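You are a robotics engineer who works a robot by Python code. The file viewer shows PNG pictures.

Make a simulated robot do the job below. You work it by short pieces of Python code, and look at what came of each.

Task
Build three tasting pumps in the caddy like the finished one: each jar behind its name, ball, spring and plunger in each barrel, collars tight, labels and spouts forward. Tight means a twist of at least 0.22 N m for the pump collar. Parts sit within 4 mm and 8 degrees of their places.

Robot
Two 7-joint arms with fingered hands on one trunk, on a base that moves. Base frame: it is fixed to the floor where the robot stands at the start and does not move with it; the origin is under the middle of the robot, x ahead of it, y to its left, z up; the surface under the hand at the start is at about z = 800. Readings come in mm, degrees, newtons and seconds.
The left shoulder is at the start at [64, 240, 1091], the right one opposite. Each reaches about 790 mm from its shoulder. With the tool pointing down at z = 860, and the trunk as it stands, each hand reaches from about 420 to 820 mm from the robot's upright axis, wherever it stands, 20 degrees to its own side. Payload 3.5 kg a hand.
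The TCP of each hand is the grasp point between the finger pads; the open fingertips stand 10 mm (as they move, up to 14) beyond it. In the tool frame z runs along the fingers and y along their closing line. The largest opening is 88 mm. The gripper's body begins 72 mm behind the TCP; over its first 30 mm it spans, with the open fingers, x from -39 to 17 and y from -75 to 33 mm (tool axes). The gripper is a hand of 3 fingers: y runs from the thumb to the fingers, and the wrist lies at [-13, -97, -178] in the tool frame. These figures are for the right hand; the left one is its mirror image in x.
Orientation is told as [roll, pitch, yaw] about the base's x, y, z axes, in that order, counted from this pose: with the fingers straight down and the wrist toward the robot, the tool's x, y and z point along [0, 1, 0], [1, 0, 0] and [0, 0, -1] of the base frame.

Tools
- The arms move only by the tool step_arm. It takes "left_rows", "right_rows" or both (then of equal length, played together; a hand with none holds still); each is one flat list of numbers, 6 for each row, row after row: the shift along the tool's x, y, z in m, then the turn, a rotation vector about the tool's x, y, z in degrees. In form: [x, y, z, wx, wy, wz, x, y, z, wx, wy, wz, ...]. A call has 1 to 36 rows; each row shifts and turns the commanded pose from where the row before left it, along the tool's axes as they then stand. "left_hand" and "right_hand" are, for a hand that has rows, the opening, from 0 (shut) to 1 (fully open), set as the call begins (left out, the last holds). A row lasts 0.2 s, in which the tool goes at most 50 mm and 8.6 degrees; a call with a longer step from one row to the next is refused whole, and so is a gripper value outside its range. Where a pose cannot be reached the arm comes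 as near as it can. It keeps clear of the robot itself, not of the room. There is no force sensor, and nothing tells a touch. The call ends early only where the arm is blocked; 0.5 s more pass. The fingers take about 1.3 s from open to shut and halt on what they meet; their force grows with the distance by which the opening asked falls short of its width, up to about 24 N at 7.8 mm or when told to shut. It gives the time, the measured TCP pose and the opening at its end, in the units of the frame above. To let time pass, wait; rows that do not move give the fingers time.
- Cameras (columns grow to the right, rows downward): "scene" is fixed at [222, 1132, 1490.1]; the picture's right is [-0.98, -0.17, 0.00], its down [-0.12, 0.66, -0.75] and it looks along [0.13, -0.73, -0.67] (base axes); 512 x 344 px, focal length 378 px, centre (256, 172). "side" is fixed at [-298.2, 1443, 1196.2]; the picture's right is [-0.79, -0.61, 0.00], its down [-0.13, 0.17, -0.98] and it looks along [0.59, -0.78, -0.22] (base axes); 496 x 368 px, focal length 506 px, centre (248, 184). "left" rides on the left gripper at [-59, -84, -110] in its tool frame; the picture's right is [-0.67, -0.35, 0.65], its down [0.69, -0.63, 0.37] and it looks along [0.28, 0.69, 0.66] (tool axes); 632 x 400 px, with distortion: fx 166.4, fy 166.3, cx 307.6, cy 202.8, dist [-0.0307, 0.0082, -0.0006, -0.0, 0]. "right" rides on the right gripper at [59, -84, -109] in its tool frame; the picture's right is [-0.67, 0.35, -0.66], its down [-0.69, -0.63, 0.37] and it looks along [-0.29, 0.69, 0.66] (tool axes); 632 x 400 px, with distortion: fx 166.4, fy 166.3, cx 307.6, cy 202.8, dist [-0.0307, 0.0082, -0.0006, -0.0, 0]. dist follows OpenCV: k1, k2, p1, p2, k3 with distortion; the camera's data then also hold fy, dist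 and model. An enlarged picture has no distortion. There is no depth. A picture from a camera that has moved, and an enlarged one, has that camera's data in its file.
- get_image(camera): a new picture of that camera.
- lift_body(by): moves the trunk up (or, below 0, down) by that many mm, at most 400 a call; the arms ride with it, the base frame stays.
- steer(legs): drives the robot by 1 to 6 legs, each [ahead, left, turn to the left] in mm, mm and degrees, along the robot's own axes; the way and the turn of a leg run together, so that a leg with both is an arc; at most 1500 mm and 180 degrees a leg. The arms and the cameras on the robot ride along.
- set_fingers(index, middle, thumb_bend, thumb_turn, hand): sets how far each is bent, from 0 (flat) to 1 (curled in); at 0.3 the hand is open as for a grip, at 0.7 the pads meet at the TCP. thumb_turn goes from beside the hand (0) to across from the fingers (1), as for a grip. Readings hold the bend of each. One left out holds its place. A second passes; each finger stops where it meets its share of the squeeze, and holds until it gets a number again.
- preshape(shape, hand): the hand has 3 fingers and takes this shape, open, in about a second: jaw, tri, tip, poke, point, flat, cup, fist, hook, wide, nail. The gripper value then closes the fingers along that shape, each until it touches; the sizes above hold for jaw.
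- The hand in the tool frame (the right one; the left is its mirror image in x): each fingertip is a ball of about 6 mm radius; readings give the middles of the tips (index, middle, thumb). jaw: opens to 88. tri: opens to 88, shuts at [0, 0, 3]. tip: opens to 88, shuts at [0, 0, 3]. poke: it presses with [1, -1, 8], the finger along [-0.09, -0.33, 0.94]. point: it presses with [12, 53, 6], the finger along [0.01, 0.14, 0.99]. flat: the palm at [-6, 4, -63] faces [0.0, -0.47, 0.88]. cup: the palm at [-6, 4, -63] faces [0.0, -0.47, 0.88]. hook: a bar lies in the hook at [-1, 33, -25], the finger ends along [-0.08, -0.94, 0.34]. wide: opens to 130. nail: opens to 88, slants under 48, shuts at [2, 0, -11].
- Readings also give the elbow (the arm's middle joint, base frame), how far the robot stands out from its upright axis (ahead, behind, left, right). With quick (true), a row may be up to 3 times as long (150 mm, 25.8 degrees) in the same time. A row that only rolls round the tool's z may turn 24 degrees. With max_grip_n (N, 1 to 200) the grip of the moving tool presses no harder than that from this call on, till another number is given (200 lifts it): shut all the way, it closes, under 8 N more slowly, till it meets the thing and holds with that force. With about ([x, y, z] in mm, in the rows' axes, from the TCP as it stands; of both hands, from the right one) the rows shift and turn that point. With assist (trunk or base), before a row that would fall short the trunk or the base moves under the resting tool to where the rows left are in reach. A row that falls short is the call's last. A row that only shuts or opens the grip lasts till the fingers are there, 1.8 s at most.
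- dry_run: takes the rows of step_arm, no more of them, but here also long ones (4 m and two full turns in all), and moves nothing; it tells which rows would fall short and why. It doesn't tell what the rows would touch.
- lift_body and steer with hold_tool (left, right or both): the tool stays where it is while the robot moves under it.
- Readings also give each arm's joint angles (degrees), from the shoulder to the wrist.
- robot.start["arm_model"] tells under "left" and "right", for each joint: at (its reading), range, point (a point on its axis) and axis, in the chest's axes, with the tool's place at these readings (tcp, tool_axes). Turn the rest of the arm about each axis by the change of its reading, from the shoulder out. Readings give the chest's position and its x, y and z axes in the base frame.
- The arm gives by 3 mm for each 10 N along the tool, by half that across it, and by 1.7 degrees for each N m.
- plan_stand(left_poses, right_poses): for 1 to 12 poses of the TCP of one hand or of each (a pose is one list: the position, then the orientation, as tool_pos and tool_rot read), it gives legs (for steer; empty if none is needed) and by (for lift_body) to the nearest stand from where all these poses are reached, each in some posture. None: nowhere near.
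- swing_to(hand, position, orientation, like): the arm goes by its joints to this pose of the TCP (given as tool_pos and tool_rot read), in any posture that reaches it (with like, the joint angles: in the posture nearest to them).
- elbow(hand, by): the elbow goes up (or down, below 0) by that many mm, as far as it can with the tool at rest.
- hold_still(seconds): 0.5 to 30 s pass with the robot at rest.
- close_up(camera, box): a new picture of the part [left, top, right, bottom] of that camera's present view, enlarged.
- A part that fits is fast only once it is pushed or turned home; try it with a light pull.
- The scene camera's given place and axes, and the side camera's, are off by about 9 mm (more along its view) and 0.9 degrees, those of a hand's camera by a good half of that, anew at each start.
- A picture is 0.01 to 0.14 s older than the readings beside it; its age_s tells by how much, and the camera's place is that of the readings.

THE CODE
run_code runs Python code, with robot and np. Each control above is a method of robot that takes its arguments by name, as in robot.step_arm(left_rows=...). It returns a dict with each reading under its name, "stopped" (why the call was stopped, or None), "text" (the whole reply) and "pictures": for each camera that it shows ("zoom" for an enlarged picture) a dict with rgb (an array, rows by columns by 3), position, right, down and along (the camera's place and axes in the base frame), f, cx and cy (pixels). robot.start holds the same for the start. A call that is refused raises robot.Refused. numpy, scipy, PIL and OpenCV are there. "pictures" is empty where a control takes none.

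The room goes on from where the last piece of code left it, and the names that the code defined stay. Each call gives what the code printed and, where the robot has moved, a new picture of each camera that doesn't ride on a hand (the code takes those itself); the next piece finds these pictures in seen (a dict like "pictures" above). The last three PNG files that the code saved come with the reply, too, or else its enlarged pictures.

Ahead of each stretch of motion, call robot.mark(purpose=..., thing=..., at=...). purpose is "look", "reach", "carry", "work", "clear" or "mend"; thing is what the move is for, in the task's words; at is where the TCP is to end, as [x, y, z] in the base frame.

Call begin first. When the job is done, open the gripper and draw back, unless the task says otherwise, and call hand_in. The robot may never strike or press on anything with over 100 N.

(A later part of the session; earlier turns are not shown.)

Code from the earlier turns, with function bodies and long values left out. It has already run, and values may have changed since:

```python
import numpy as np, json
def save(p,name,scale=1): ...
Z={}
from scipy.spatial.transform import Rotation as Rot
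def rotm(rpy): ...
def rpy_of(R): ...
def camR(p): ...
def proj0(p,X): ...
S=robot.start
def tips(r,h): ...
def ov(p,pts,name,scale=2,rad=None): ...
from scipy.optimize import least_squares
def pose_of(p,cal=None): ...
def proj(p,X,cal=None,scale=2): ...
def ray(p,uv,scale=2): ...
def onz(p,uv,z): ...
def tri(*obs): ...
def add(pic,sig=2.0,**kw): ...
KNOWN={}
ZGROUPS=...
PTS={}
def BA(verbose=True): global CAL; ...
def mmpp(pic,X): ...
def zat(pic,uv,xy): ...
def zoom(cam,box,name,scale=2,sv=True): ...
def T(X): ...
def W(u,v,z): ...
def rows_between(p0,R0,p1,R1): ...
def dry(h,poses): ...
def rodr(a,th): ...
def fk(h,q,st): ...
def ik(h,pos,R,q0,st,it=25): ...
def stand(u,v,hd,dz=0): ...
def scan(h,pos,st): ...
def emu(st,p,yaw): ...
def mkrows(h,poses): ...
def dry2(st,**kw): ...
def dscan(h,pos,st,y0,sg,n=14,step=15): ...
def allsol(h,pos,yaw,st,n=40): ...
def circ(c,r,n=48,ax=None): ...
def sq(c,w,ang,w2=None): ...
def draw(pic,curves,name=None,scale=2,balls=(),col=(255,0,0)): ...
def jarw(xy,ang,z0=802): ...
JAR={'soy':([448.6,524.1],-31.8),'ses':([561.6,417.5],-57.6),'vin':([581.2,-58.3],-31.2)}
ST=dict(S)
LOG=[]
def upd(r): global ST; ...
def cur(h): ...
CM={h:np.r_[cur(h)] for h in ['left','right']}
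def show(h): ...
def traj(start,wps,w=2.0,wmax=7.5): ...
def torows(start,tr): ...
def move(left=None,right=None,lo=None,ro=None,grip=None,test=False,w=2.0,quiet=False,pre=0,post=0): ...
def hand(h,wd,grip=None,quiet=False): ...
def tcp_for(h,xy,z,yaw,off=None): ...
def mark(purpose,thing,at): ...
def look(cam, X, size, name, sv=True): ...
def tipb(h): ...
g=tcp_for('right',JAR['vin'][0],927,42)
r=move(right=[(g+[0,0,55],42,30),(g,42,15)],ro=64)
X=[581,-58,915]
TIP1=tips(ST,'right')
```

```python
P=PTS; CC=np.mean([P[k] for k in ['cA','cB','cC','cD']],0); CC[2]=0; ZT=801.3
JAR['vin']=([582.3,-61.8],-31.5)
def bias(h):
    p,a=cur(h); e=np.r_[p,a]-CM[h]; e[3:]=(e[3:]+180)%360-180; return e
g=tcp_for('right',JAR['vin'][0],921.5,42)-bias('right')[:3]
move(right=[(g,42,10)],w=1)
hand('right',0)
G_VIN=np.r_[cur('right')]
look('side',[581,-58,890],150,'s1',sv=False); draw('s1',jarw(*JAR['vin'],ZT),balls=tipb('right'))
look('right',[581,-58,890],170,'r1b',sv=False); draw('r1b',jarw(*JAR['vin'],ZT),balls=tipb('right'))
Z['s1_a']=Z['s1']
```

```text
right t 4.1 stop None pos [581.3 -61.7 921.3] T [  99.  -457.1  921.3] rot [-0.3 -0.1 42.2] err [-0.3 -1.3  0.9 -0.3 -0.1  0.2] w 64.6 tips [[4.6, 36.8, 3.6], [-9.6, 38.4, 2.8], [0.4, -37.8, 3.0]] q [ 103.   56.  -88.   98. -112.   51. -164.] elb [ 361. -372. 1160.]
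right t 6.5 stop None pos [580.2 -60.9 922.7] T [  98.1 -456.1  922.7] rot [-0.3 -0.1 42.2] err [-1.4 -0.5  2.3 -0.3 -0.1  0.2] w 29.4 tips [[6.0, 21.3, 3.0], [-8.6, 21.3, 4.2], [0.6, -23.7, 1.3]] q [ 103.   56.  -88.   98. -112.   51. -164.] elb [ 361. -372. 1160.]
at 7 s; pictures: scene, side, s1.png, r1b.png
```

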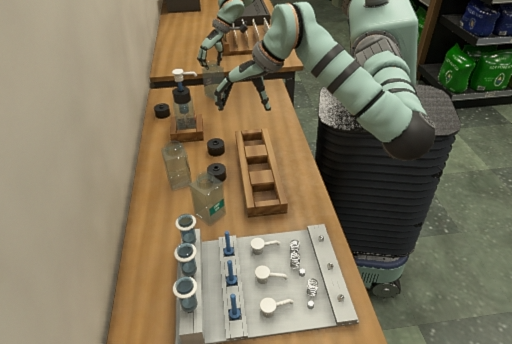

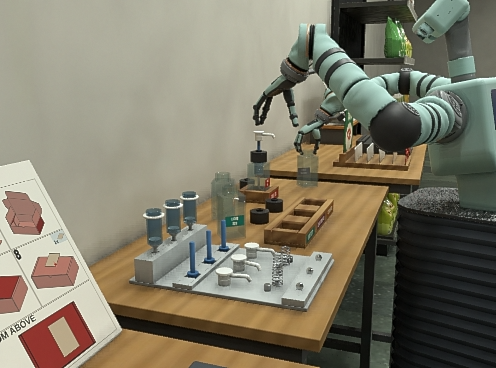

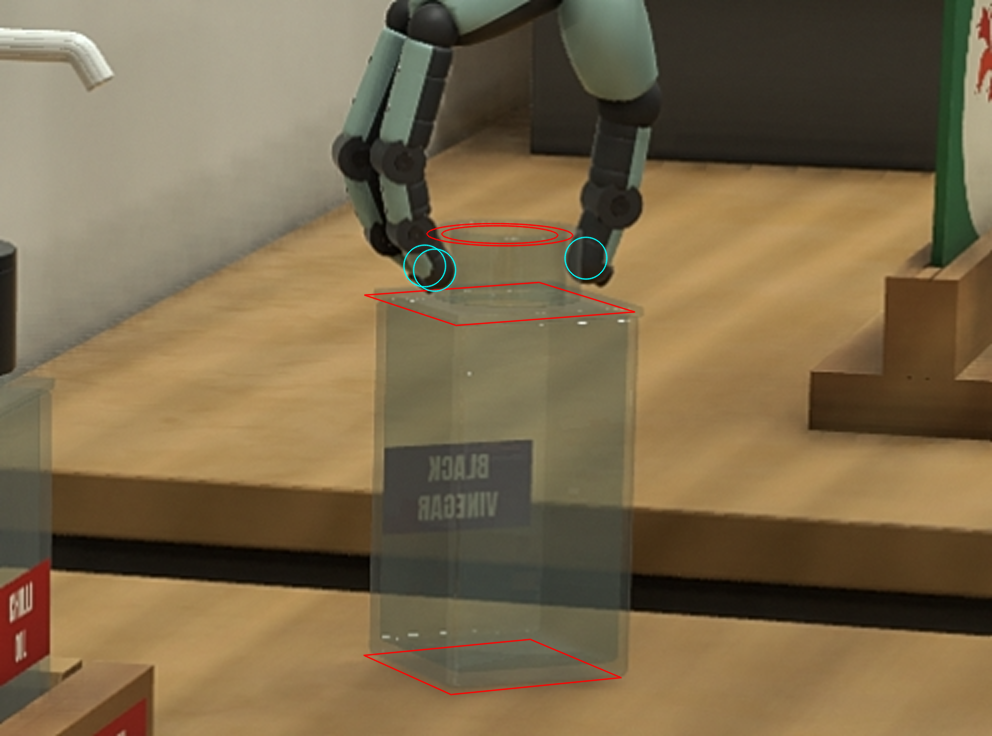

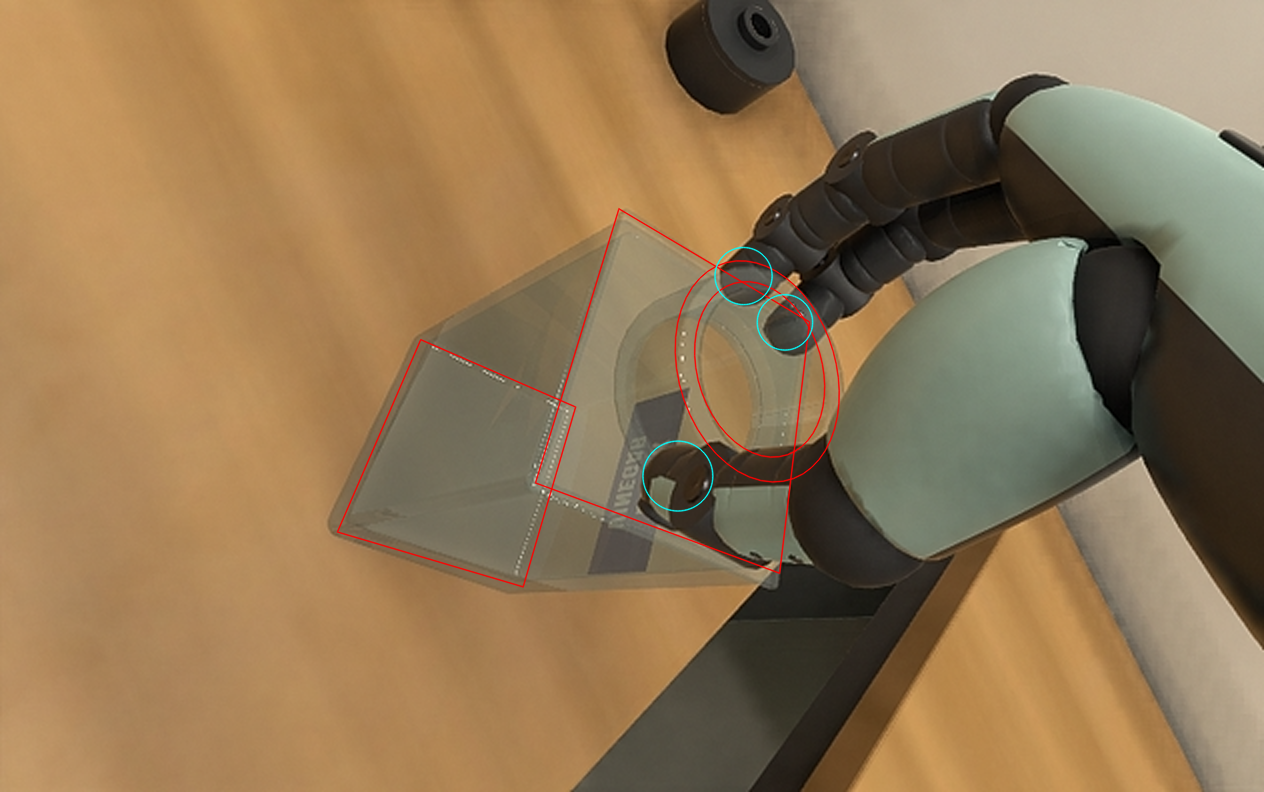

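```python
st=stand(-440,-95,24)
yaw_vin=42+(196.85-360-(-31.5)); print(yaw_vin)
pk_t=tcp_for('right',W(0,0,0),985,yaw_vin)
pe,ye=emu(st,pk_t,yaw_vin); print(pe,ye)
mark('carry','black vinegar jar',tcp_for('right',W(0,0,0),930,yaw_vin))
p0=CM['right'][:3]
move(right=[(p0+[0,0,30],42,15),(p0+[-25,10,62],22,25),(pe,ye,25,8)])
th=np.radians(24.1); M=np.array([[np.sin(th),-(1-np.cos(th))],[1-np.cos(th),np.sin(th)]])/th
leg=np.linalg.solve(M,st['b'][:2]-np.array(ST['robot x, y, heading'][:2])); print(leg)
look('right',cur('right')[0]-[0,0,30],170,'r2',sv=True)
look('side',cur('right')[0]-[0,0,50],200,'s2',sv=True)
```

```text
-89.65
[452.38639141  43.71017711 985.        ] -113.75
right t 12.2 stop None pos [450.3  41.8 986.9] T [   3.6 -320.1  986.9] rot [   0.    -0.1 -113.6] err [-2.1 -1.9  1.9  0.  -0.1  0.2] w 27.8 tips [[5.4, 21.1, 3.0], [-8.6, 21.3, 4.2], [0.6, -23.7, 1.3]] q [ 128.   12.  -99.   63. -114.  150.  -58.] elb [ 355. -124. 1219.]
[-15.93975861 130.37623292]
at 12 s; pictures: scene, side, r2.png, s2.png
```

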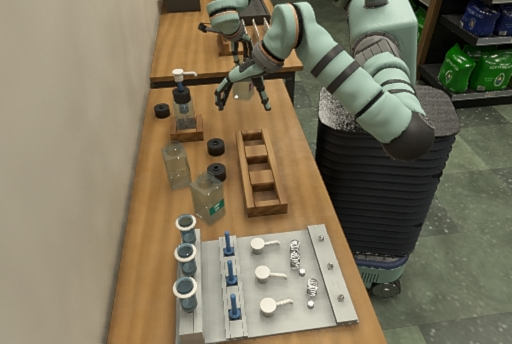

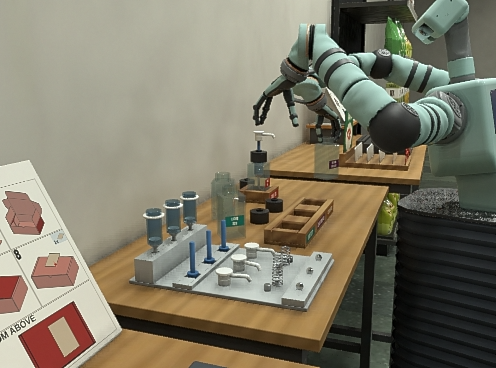

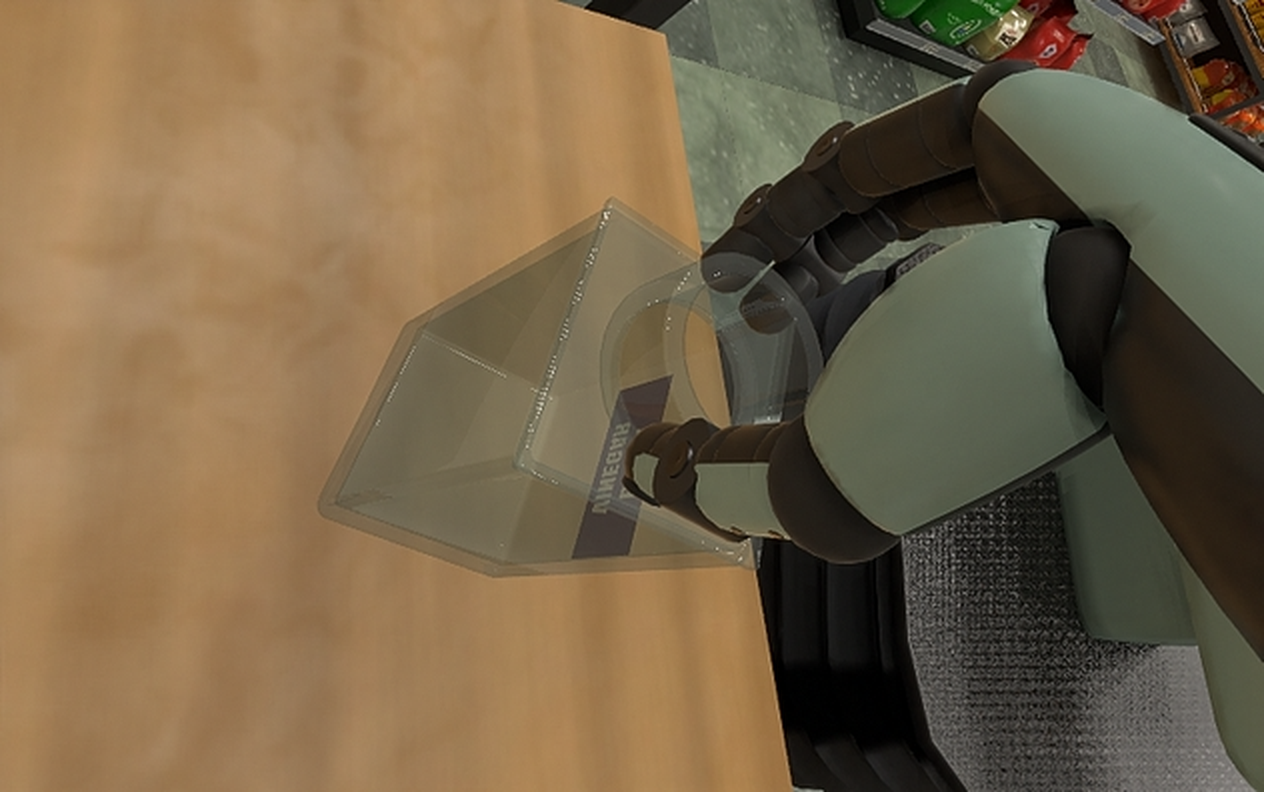

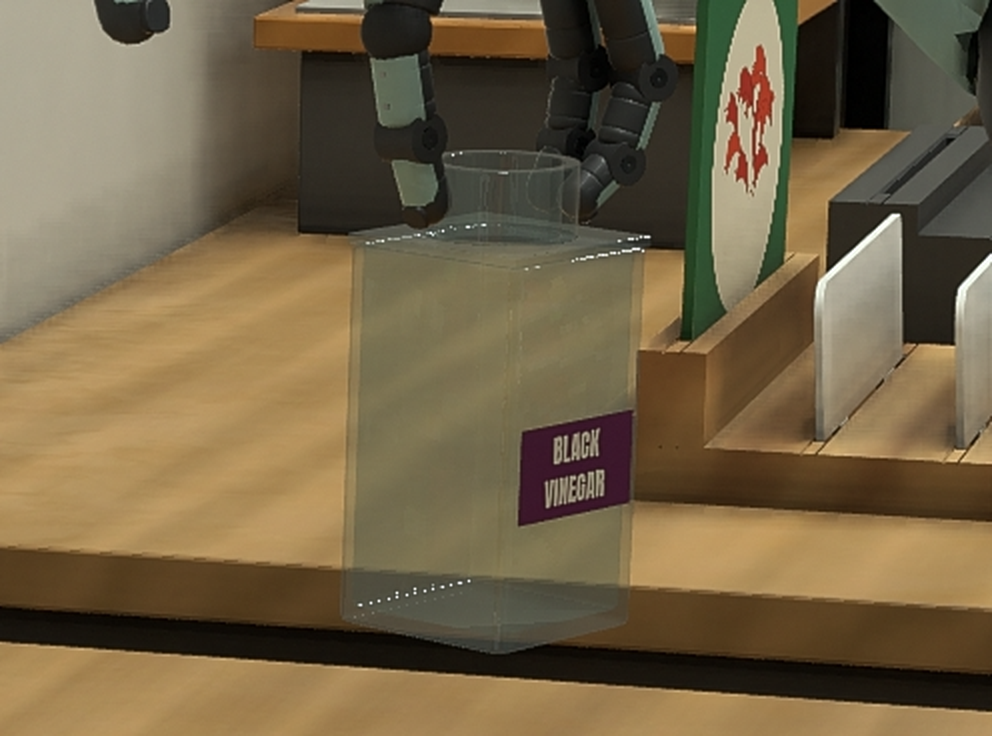

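```python
before={h:(np.r_[cur(h)],CM[h].copy()) for h in CM}
r=upd(robot.steer(legs=[[float(leg[0]),float(leg[1]),24.1]]))
print(r['text'])
for h in CM: CM[h]=np.r_[cur(h)]
show('left'); show('right')
```

```text
clock: 14.5
left_tool_pos: [104.3, 682.4, 1076.9]
left_tool_rot: [-0.2, 0.1, 24.4]
left_width: 87.7
left_shape: jaw
left_bend: [0.3, 0.3, 0.3, 0.97]
left_fingertips: [[-4.9, 48.7, 1.8], [9.1, 50.0, 2.8], [-0.2, -50.3, 1.1]]
left_joint angles: [-22.1, 84.8, 70.3, 120.3, 128.0, -107.6, 56.4]
left_elbow: [-228.9, 631.7, 1096.7]
right_tool_pos: [352.3, 346.5, 985.5]
right_tool_rot: [-0.1, -0.1, -89.4]
right_width: 27.8
right_shape: jaw
right_bend: [0.57, 0.57, 0.55, 1.0]
right_fingertips: [[5.4, 21.1, 3.0], [-10.0, 21.3, 2.8], [0.6, -23.7, 1.3]]
right_joint angles: [128.5, 11.9, -99.1, 63.2, -114.4, 149.6, -57.7]
right_elbow: [331.5, 157.2, 1215.7]
trunk travel left (down, up): [-173.0, 281.0]
robot x, y, heading: [-38.9, 121.1, 24.6]
stands out: [567.0, 256.0, 607.0, 304.0]
chest position: [-10.7, 138.9, 1091.8]
chest axes: [[0.8908, 0.403, -0.2102], [-0.4126, 0.9109, -0.0023], [0.1905, 0.0888, 0.9777]]
left t 14.5 stop None pos [ 104.3  682.4 1076.9] T [-141.9  393.3 1076.9] rot [-0.2  0.1 24.4] err [0. 0. 0. 0. 0. 0.] w 87.7 tips [[-4.9, 48.7, 1.8], [9.1, 50.0, 2.8], [-0.2, -50.3, 1.1]] q [ -22.   85.   70.  120.  128. -108.   56.] elb [-229.  632. 1097.]
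right t 14.5 stop None pos [352.3 346.5 985.5] T [ -1.9  -0.1 985.5] rot [ -0.1  -0.1 -89.4] err [0. 0. 0. 0. 0. 0.] w 27.8 tips [[5.4, 21.1, 3.0], [-10.0, 21.3, 2.8], [0.6, -23.7, 1.3]] q [ 128.   12.  -99.   63. -114.  150.  -58.] elb [ 332.  157. 1216.]
at 14 s; pictures: scene, side
```

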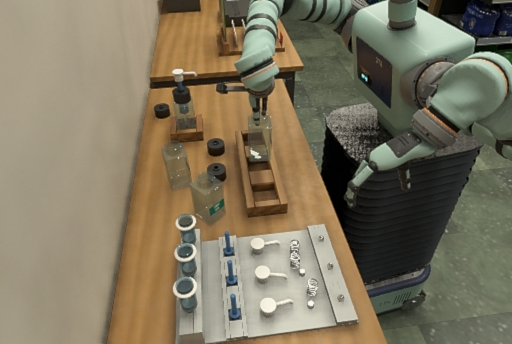

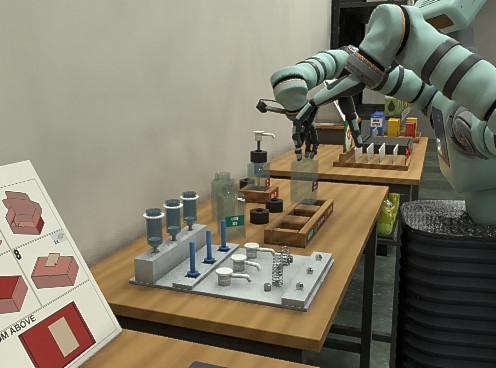

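```python
def Tm(k): 
    M=np.eye(4); M[:3,:3]=rotm(k[3:]); M[:3,3]=k[:3]; return M
def carry(curves,k0,k1):
    M=Tm(k1)@np.linalg.inv(Tm(k0)); return [c@M[:3,:3].T+M[:3,3] for c in curves]
ZF=809.3
pk=[sq(W(0,v,z),w,16.85) for v in(-114.5,0,114.5) for z,w in((ZF,58),(836.2,64))]
jw=carry(jarw(*JAR['vin'],ZT),G_VIN,np.r_[cur('right')])
X=W(0,0,915)
look('scene',X,190,'c3',sv=False); draw('c3',jw+pk[2:4],balls=tipb('right'))
look('side',X,210,'s3',sv=False); draw('s3',jw+pk[2:4],balls=tipb('right'))
look('right',W(0,0,900),230,'r3',sv=False); draw('r3',jw+pk,balls=tipb('right'))
```

```text
at 14 s; pictures: c3.png, s3.png, r3.png
```

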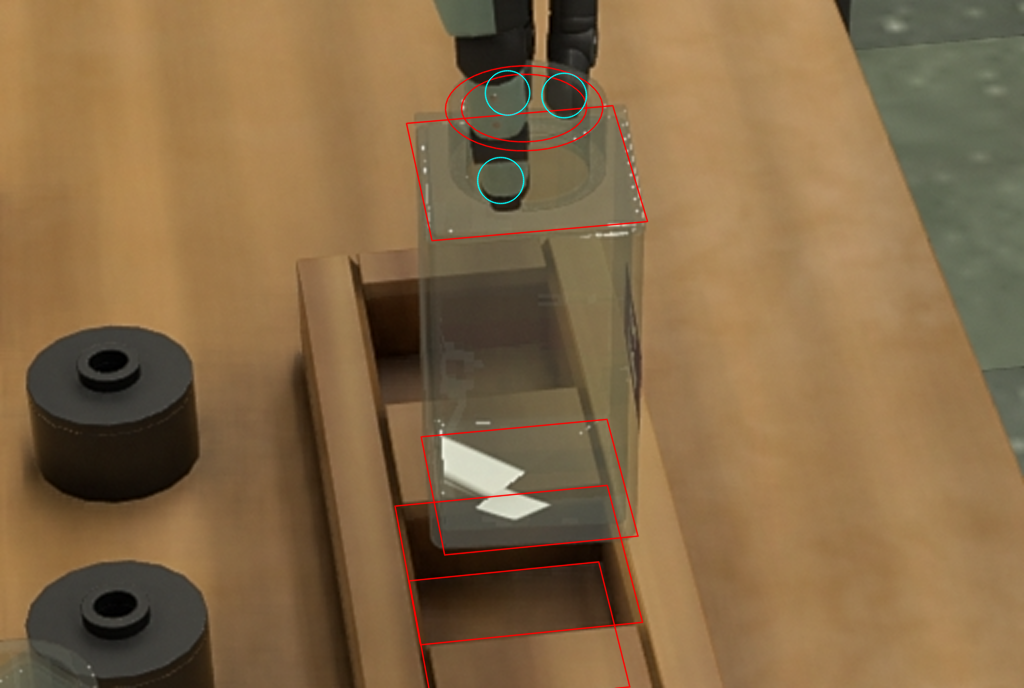

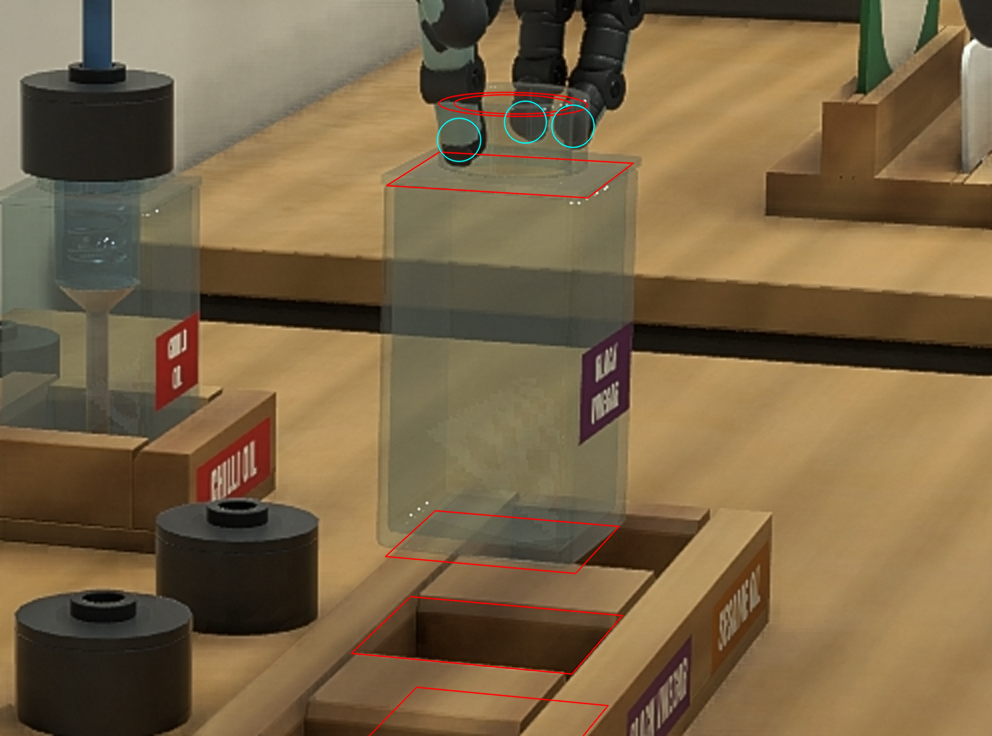

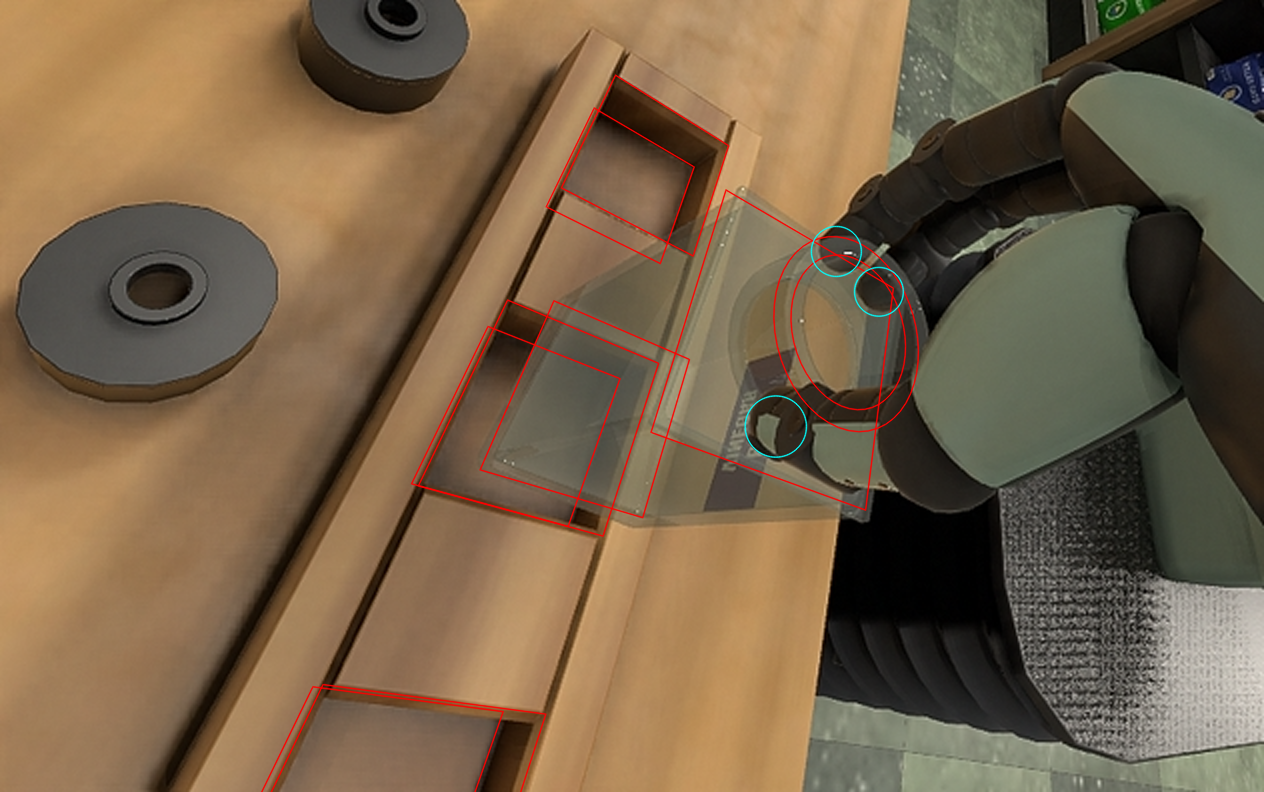

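```python
def fitpose(obs,x0,tiltsig=3):
    # obs: (pic, model point, uv, sigma); x: xyz + rpy(deg, plain xyz euler)
    def res(x):
        R=Rot.from_euler('ZYX',[x[5],x[4],x[3]],degrees=True).as_matrix()
        return np.r_[np.concatenate([(proj(Z[p],x[:3]+R@np.array(m,float))[0]-uv)/s for p,m,uv,s in obs]),x[3:5]/tiltsig]
    s=least_squares(res,x0,loss='soft_l1'); return s.x,s.fun[:-2].reshape(-1,2).round(1)
def posed(curves,x):
    R=Rot.from_euler('ZYX',[x[5],x[4],x[3]],degrees=True).as_matrix(); return [c@R.T+x[:3] for c in curves]
L=28.5;B=26.6
ob=[('c3',[L,-L,107],(414,113),2),('c3',[-L,-L,107],(625,105),2),('c3',[-L,L,107],(645,224),3),('c3',[L,L,107],(421,238),3),
('s3',[L,L,107],(381,178),2),('s3',[-L,-L,107],(642,157),2),('r3',[L,-L,107],(740,186),3),('r3',[L,L,107],(648,424),3),('r3',[-L,L,107],(871,519),3),
('c3',[B,B,1],(432,548),3),('c3',[-B,B,1],(630,538),3),('s3',[B,B,1],(378,545),3),('s3',[-B,B,1],(570,562),3),('s3',[-B,-B,1],(625,525),3),('r3',[B,B,1],(481,470),3),('r3',[B,-B,1],(547,305),3),('r3',[-B,B,1],(632,527),3)]
x,e=fitpose(ob,np.r_[W(0,0,865),0,0,17]); print(T(x[:3]),x[3:].round(1)); print(e.T)
jw=posed(jarw([0,0],0,0),x)
for k in['c3','s3','r3']: draw(k,jw)
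```

```text
[ -3.6   2.  866.1] [ 0.7 -0.3 12.7]
[[ 0.4 -1.  -0.8  1.2  0.3 -1.8 -0.4  0.9 -2.2  2.8 -0.1  1.4 -2.5 -2.3 -0.1  5.3  1.3]
 [ 1.4  0.9 -0.7 -2.1 -0.9  1.7  1.2 -0.4  1.3 -1.  -0.7 -0.2  0.8 -0.8 -1.2  0.5 -0.1]]
at 14 s; pictures: c3.png, s3.png, r3.png
```

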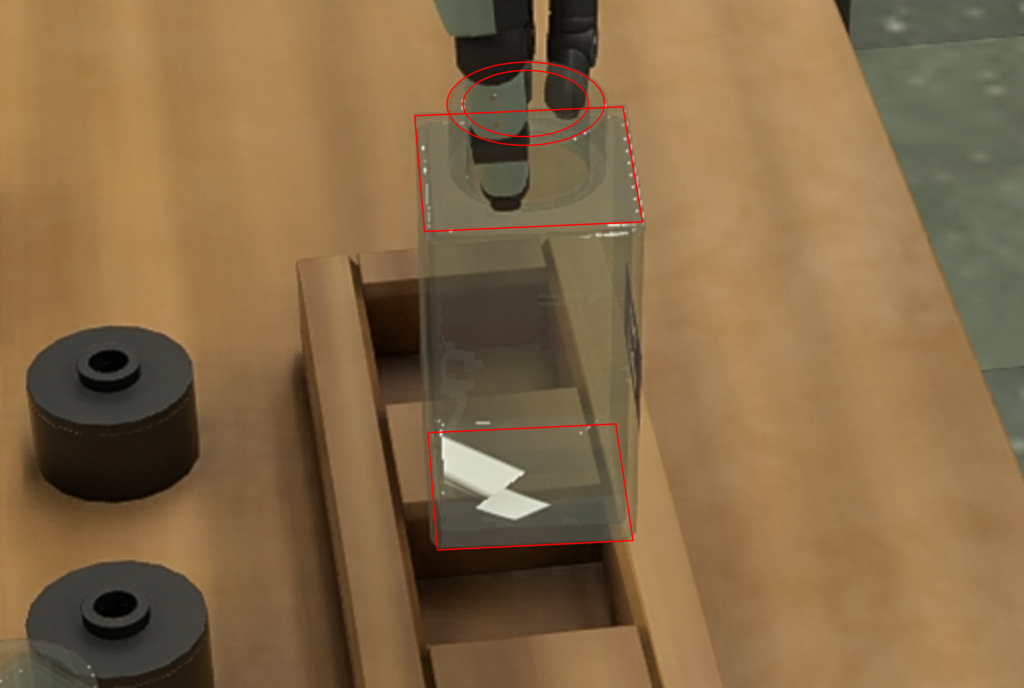

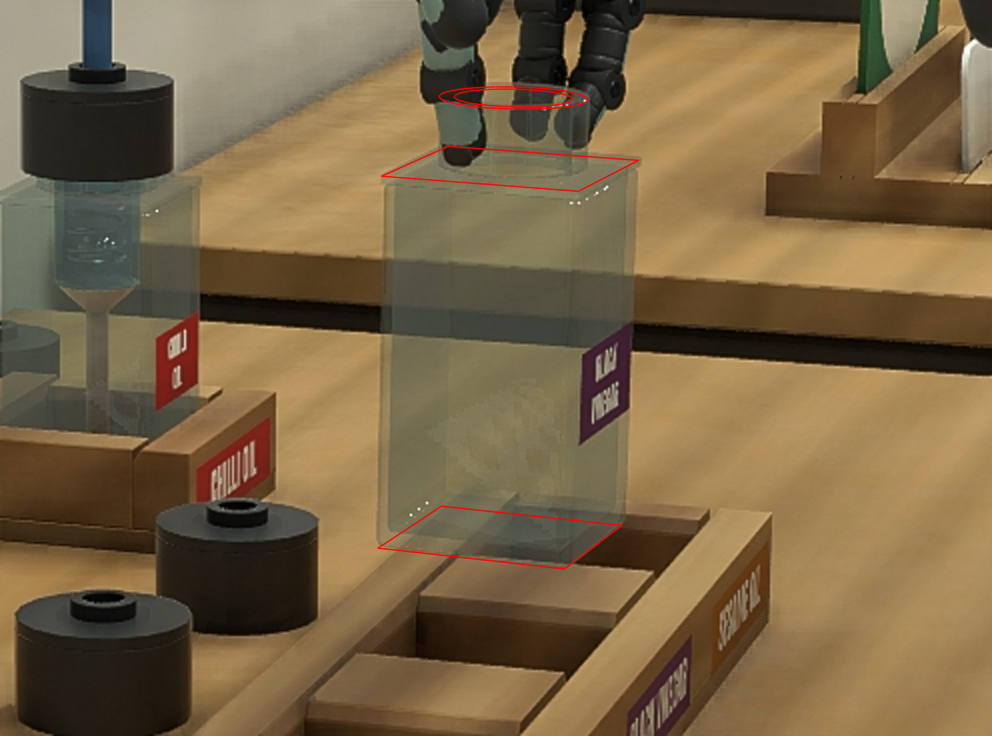

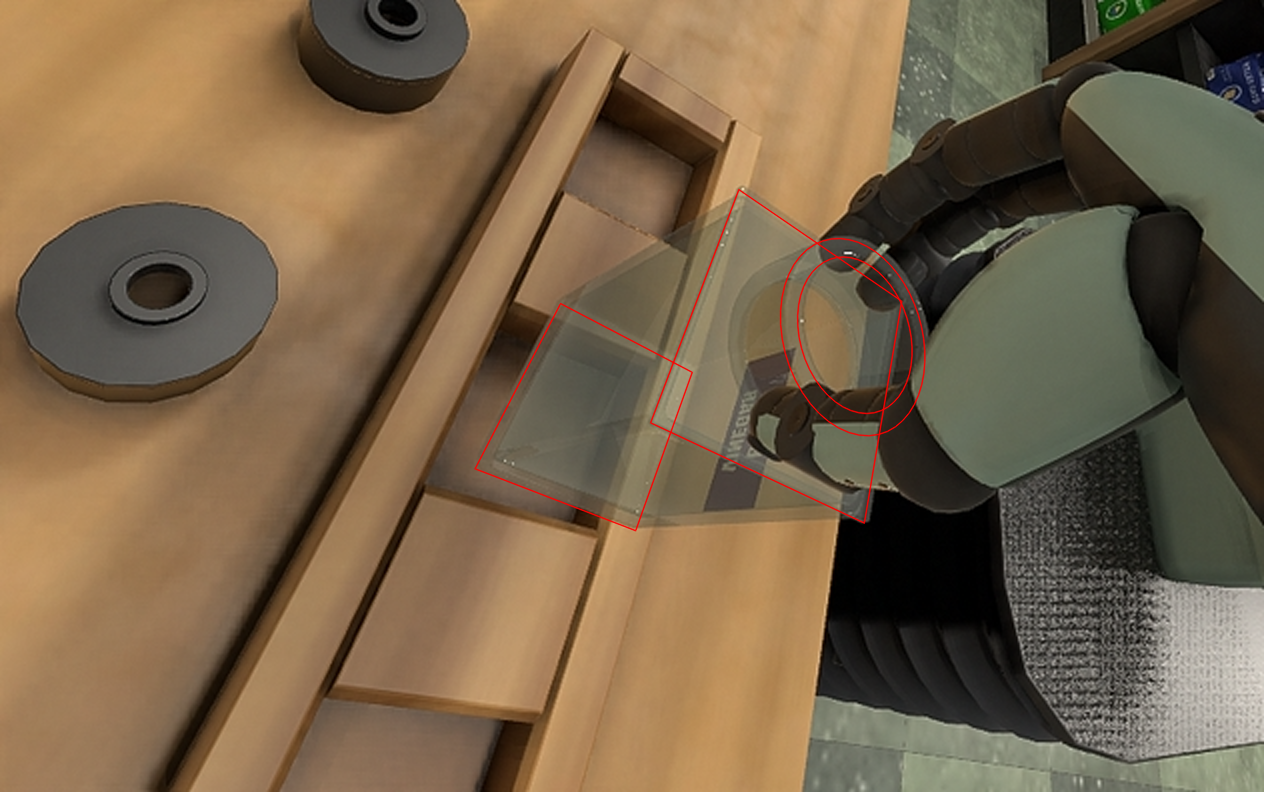

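```python
def Tobj(x):
    M=np.eye(4); M[:3,:3]=Rot.from_euler('ZYX',[x[5],x[4],x[3]],degrees=True).as_matrix(); M[:3,3]=x[:3]; return M
def tool_for(h,xobj,xtarget):
    # commanded tool pose that takes the held thing from its measured pose to the target pose
    M=Tobj(xtarget)@np.linalg.inv(Tobj(xobj))@Tm(np.r_[cur(h)]); a=rpy_of(M[:3,:3]); k=np.r_[M[:3,3],a]-bias(h)
    k[5]=CM[h][5]+(k[5]-CM[h][5]+180)%360-180; return k
x[2]=866.4
k=tool_for('right',x,np.r_[W(0,0,ZF),0,0,16.85]); print(k)
move(right=[(k[:3]+[0,0,36],k[3:],10,2),(k[:3]+[0,0,20],k[3:],6),(k[:3],k[3:],8)],w=1.5)
jw=jarw(W(0,0,0),16.85,ZF)
look('scene',W(0,0,880),190,'c3',sv=False); draw('c3',jw+pk[2:4])
look('side',W(0,0,880),190,'s3',sv=False); draw('s3',jw+pk[2:4])
```

```text
[356.70070247 347.36026904 928.40208319  -0.27600962  -0.83570564 -85.24219899]
right t 16.5 stop None pos [355.8 345.9 929.6] T [  1.3  -1.7 929.6] rot [ -0.1  -0.8 -85.4] err [-0.9 -1.5  1.2  0.2  0.  -0.2] w 27.8 tips [[5.6, 19.8, 2.8], [-10.2, 19.8, 3.6], [0.6, -23.7, 1.3]] q [ 122.   10.  -99.   64. -116.  143.  -54.] elb [ 342.  161. 1179.]
at 16 s; pictures: scene, side, c3.png, s3.png
```

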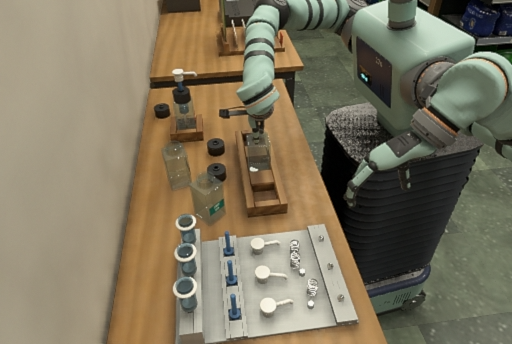

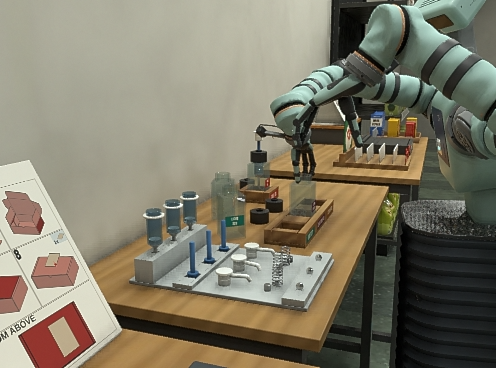

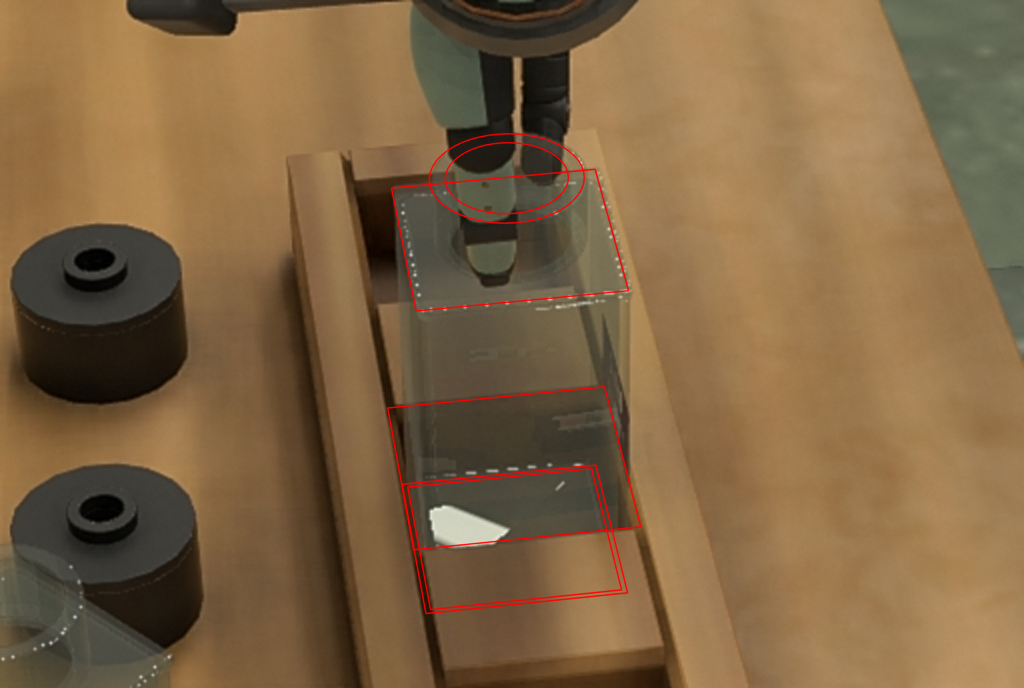

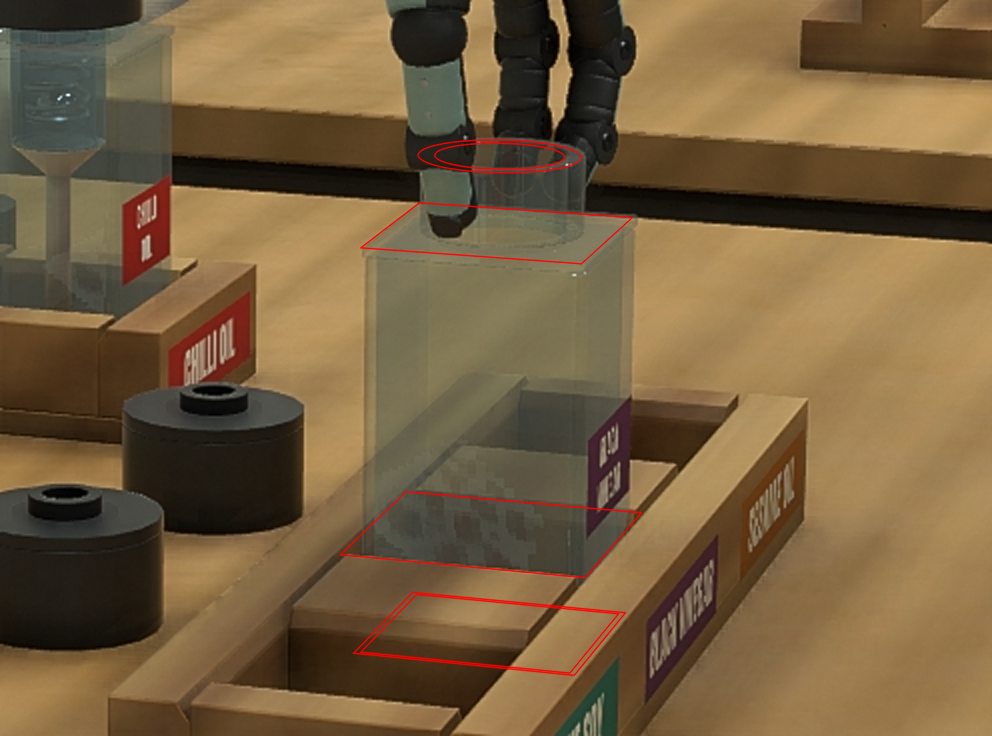

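```python
for n,o in [('soy',(('c_caddy',(219,374)),('s_jars',(392,226)),('l_tips',(701,446)),('c_jars',(569,312)))),('ses',(('l_tips',(773,74)),('s_jars',(325,116)),('l_model',(242,718)),('c_jars',(329,77))))]:
    X,e=tri(*o); print(n,X.round(1),e); JAR[n]=(X[:2],JAR[n][1])
mark('clear','black vinegar jar',CM['right'][:3]+[0,0,45])
p=CM['right'][:3].copy(); a=CM['right'][3:].copy()
hand('right',60,quiet=True)
g=tcp_for('left',JAR['soy'][0],921.5,-25)
mark('reach','light soy jar',g)
move(right=[(p+[0,0,50],a,20),(W(10,-120,1030),-50,35),(W(30,-400,1050),5,40)],
     left=[(W(0,290,1040),5,25),(g+[0,0,55],-25,25),(g+[0,0,0],-25,14)],lo=62)
jw=jarw(*JAR['soy'],ZT)
X=np.r_[JAR['soy'][0],900]
look('scene',X,130,'c4',sv=False); draw('c4',jw,balls=tipb('left'))
look('side',X,150,'s4',sv=False); draw('s4',jw,balls=tipb('left'))
look('left',X,170,'l4',sv=False); draw('l4',jw,balls=tipb('left'))
TIP4=tips(ST,'left')
```

```text
soy [448.8 524.3 928.4] [0.2, 0.1, 0.1, 0.1]
ses [562.2 417.2 927.9] [0.6, 0.9, 0.9, 0.5]
left t 23.8 stop None pos [449.1 523.  922.6] T [141.9 140.8 922.6] rot [  0.2   0.3 -24.9] err [ 0.7 -0.4  1.1  0.2  0.3  0.1] w 60.9 tips [[-4.5, 36.8, 3.9], [8.9, 37.3, 3.0], [0.3, -37.5, 1.6]] q [ 65.  46. -27.  88.  99. -94.  19.] elb [ 98. 616. 996.]
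right t 23.8 stop None pos [ 498.2  -27.1 1050.7] T [  29.5 -399.9 1050.7] rot [ 0.2 -0.1  5.1] err [-0.5 -0.1  0.7  0.2 -0.1  0.1] w 62.8 tips [[5.5, 35.5, 4.2], [-8.7, 35.3, 4.3], [0.2, -37.7, 2.8]] q [ 138.  113. -107.  133. -129.   94. -142.] elb [ 274. -304. 1193.]
at 24 s; pictures: scene, side, c4.png, s4.png, l4.png
```

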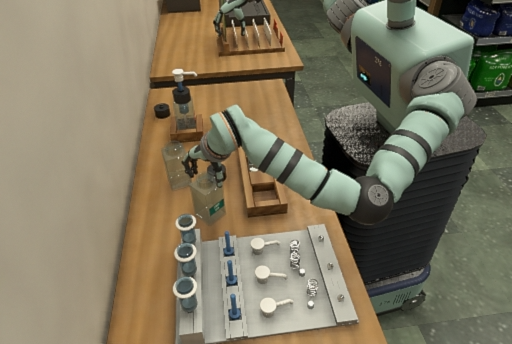

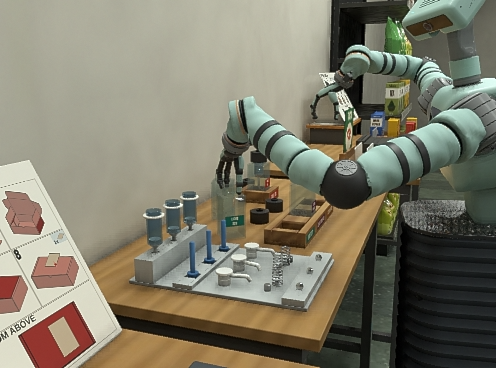

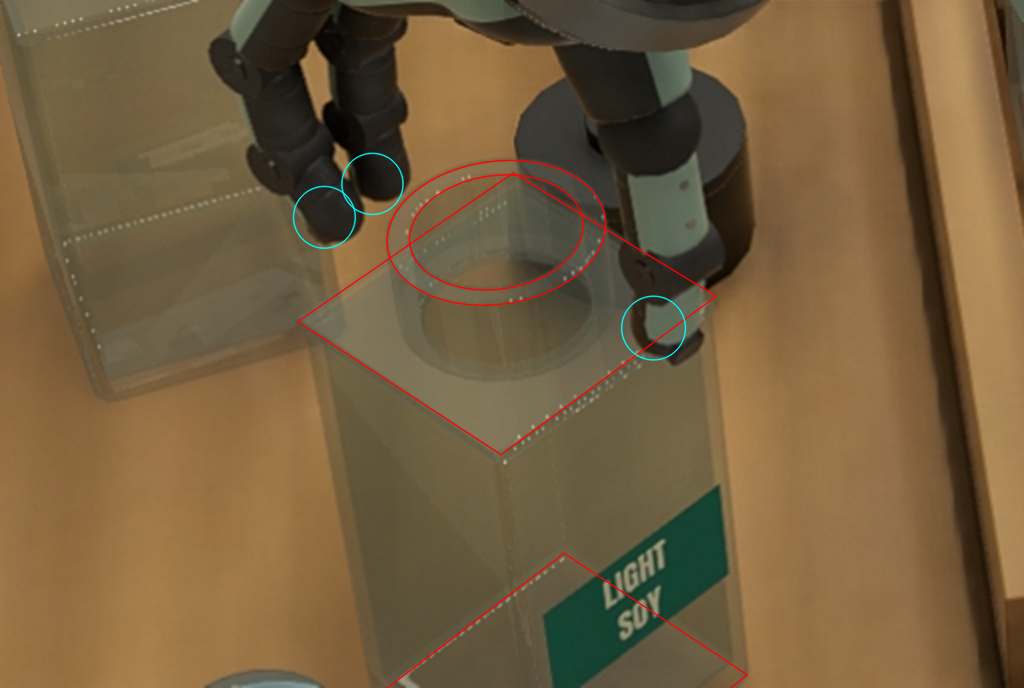

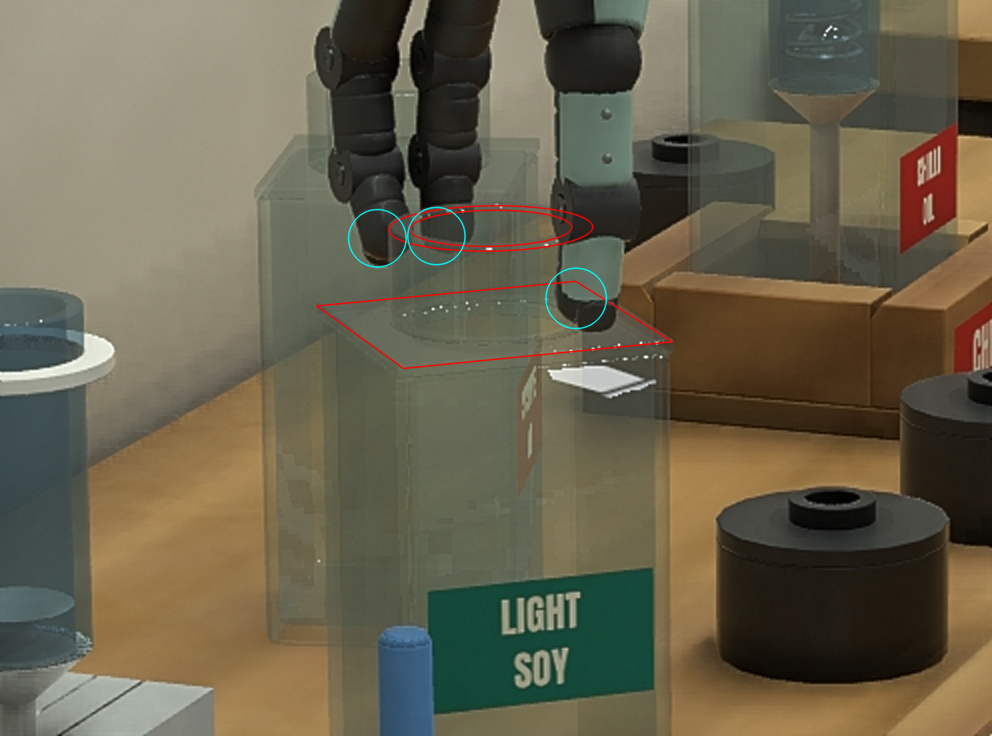

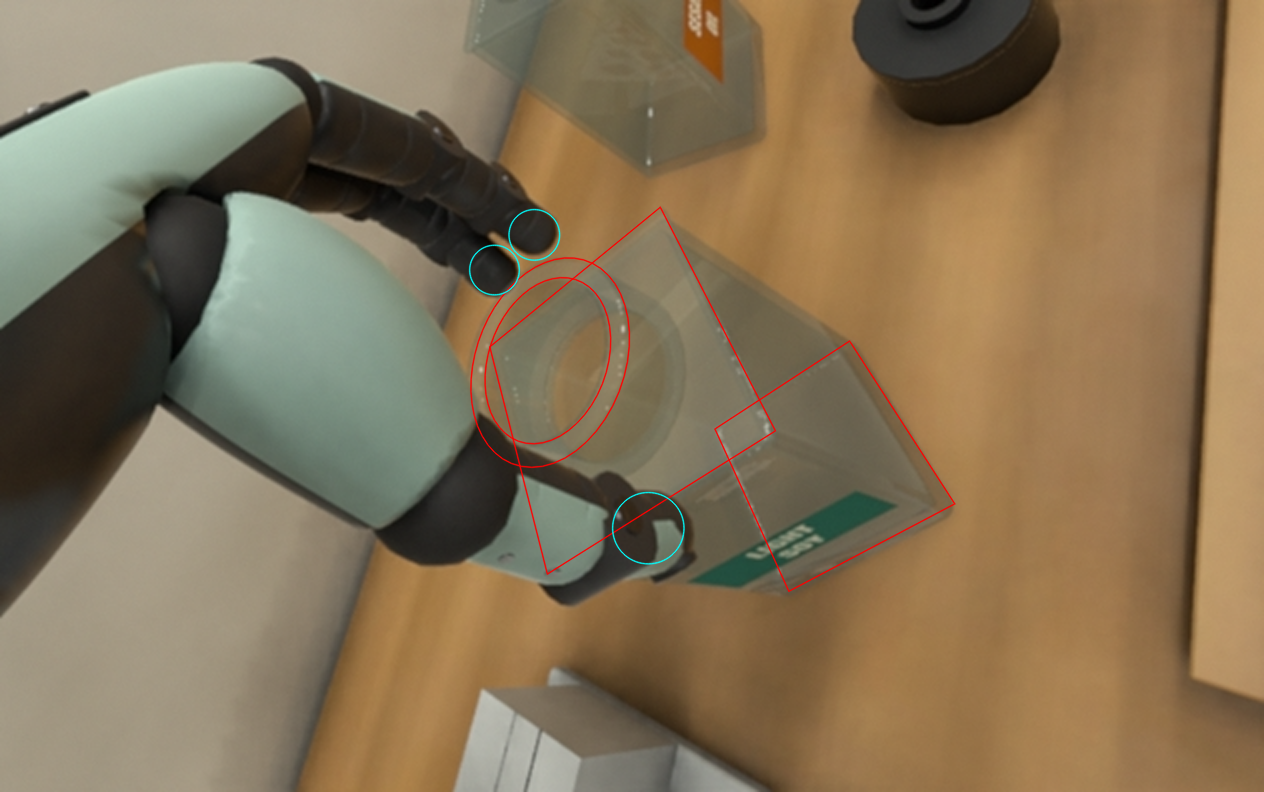

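```python
hand('left',0,grip=15)
G=np.r_[cur('left')]
x0=np.r_[JAR['soy'][0],ZT,0,0,JAR['soy'][1]]
k=tool_for('left',x0,np.r_[W(0,114.5,ZF),0,0,16.85]); print(k)
mark('carry','light soy jar',k[:3])
p=CM['left'][:3].copy()
move(left=[(p+[0,0,52],-25,16),((p+k[:3])/2+[0,0,58],0,25),(k[:3]+[0,0,50],k[3:],22),(k[:3]+[0,0,36],k[3:],10)])
jw=carry(jarw(*JAR['soy'],ZT),G,np.r_[cur('left')])
X=W(0,114.5,890)
look('scene',X,190,'c5',sv=False); draw('c5',jw+pk[4:6])
look('side',X,200,'s5',sv=False); draw('s5',jw+pk[4:6])
look('left',X,210,'l5',sv=False); draw('l5',jw+pk,balls=tipb('left'))
```

```text
left t 25.2 stop None pos [449.3 522.8 922.6] T [142.1 140.5 922.6] rot [  0.1   0.3 -24.9] err [ 0.9 -0.6  1.1  0.1  0.3  0.1] w 34.4 tips [[-5.0, 21.8, 3.1], [8.4, 22.0, 2.3], [-0.8, -25.0, 2.7]] q [ 65.  46. -27.  88.  99. -94.  19.] elb [ 98. 616. 996.]
[321.45358331 456.66856801 929.5          0.           0.          23.65      ]
left t 28.6 stop None pos [320.9 455.3 967.5] T [ -0.4 113.1 967.5] rot [ 0.1 -0.2 23.7] err [-0.6 -1.4  2.   0.1 -0.2  0. ] w 30.9 tips [[-6.1, 21.0, 2.4], [10.4, 21.8, 3.2], [0.5, -23.0, 1.6]] q [  78.   65.  -47.  134.  100. -118.  118.] elb [  58.  657. 1087.]
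at 29 s; pictures: scene, side, c5.png, s5.png, l5.png
```

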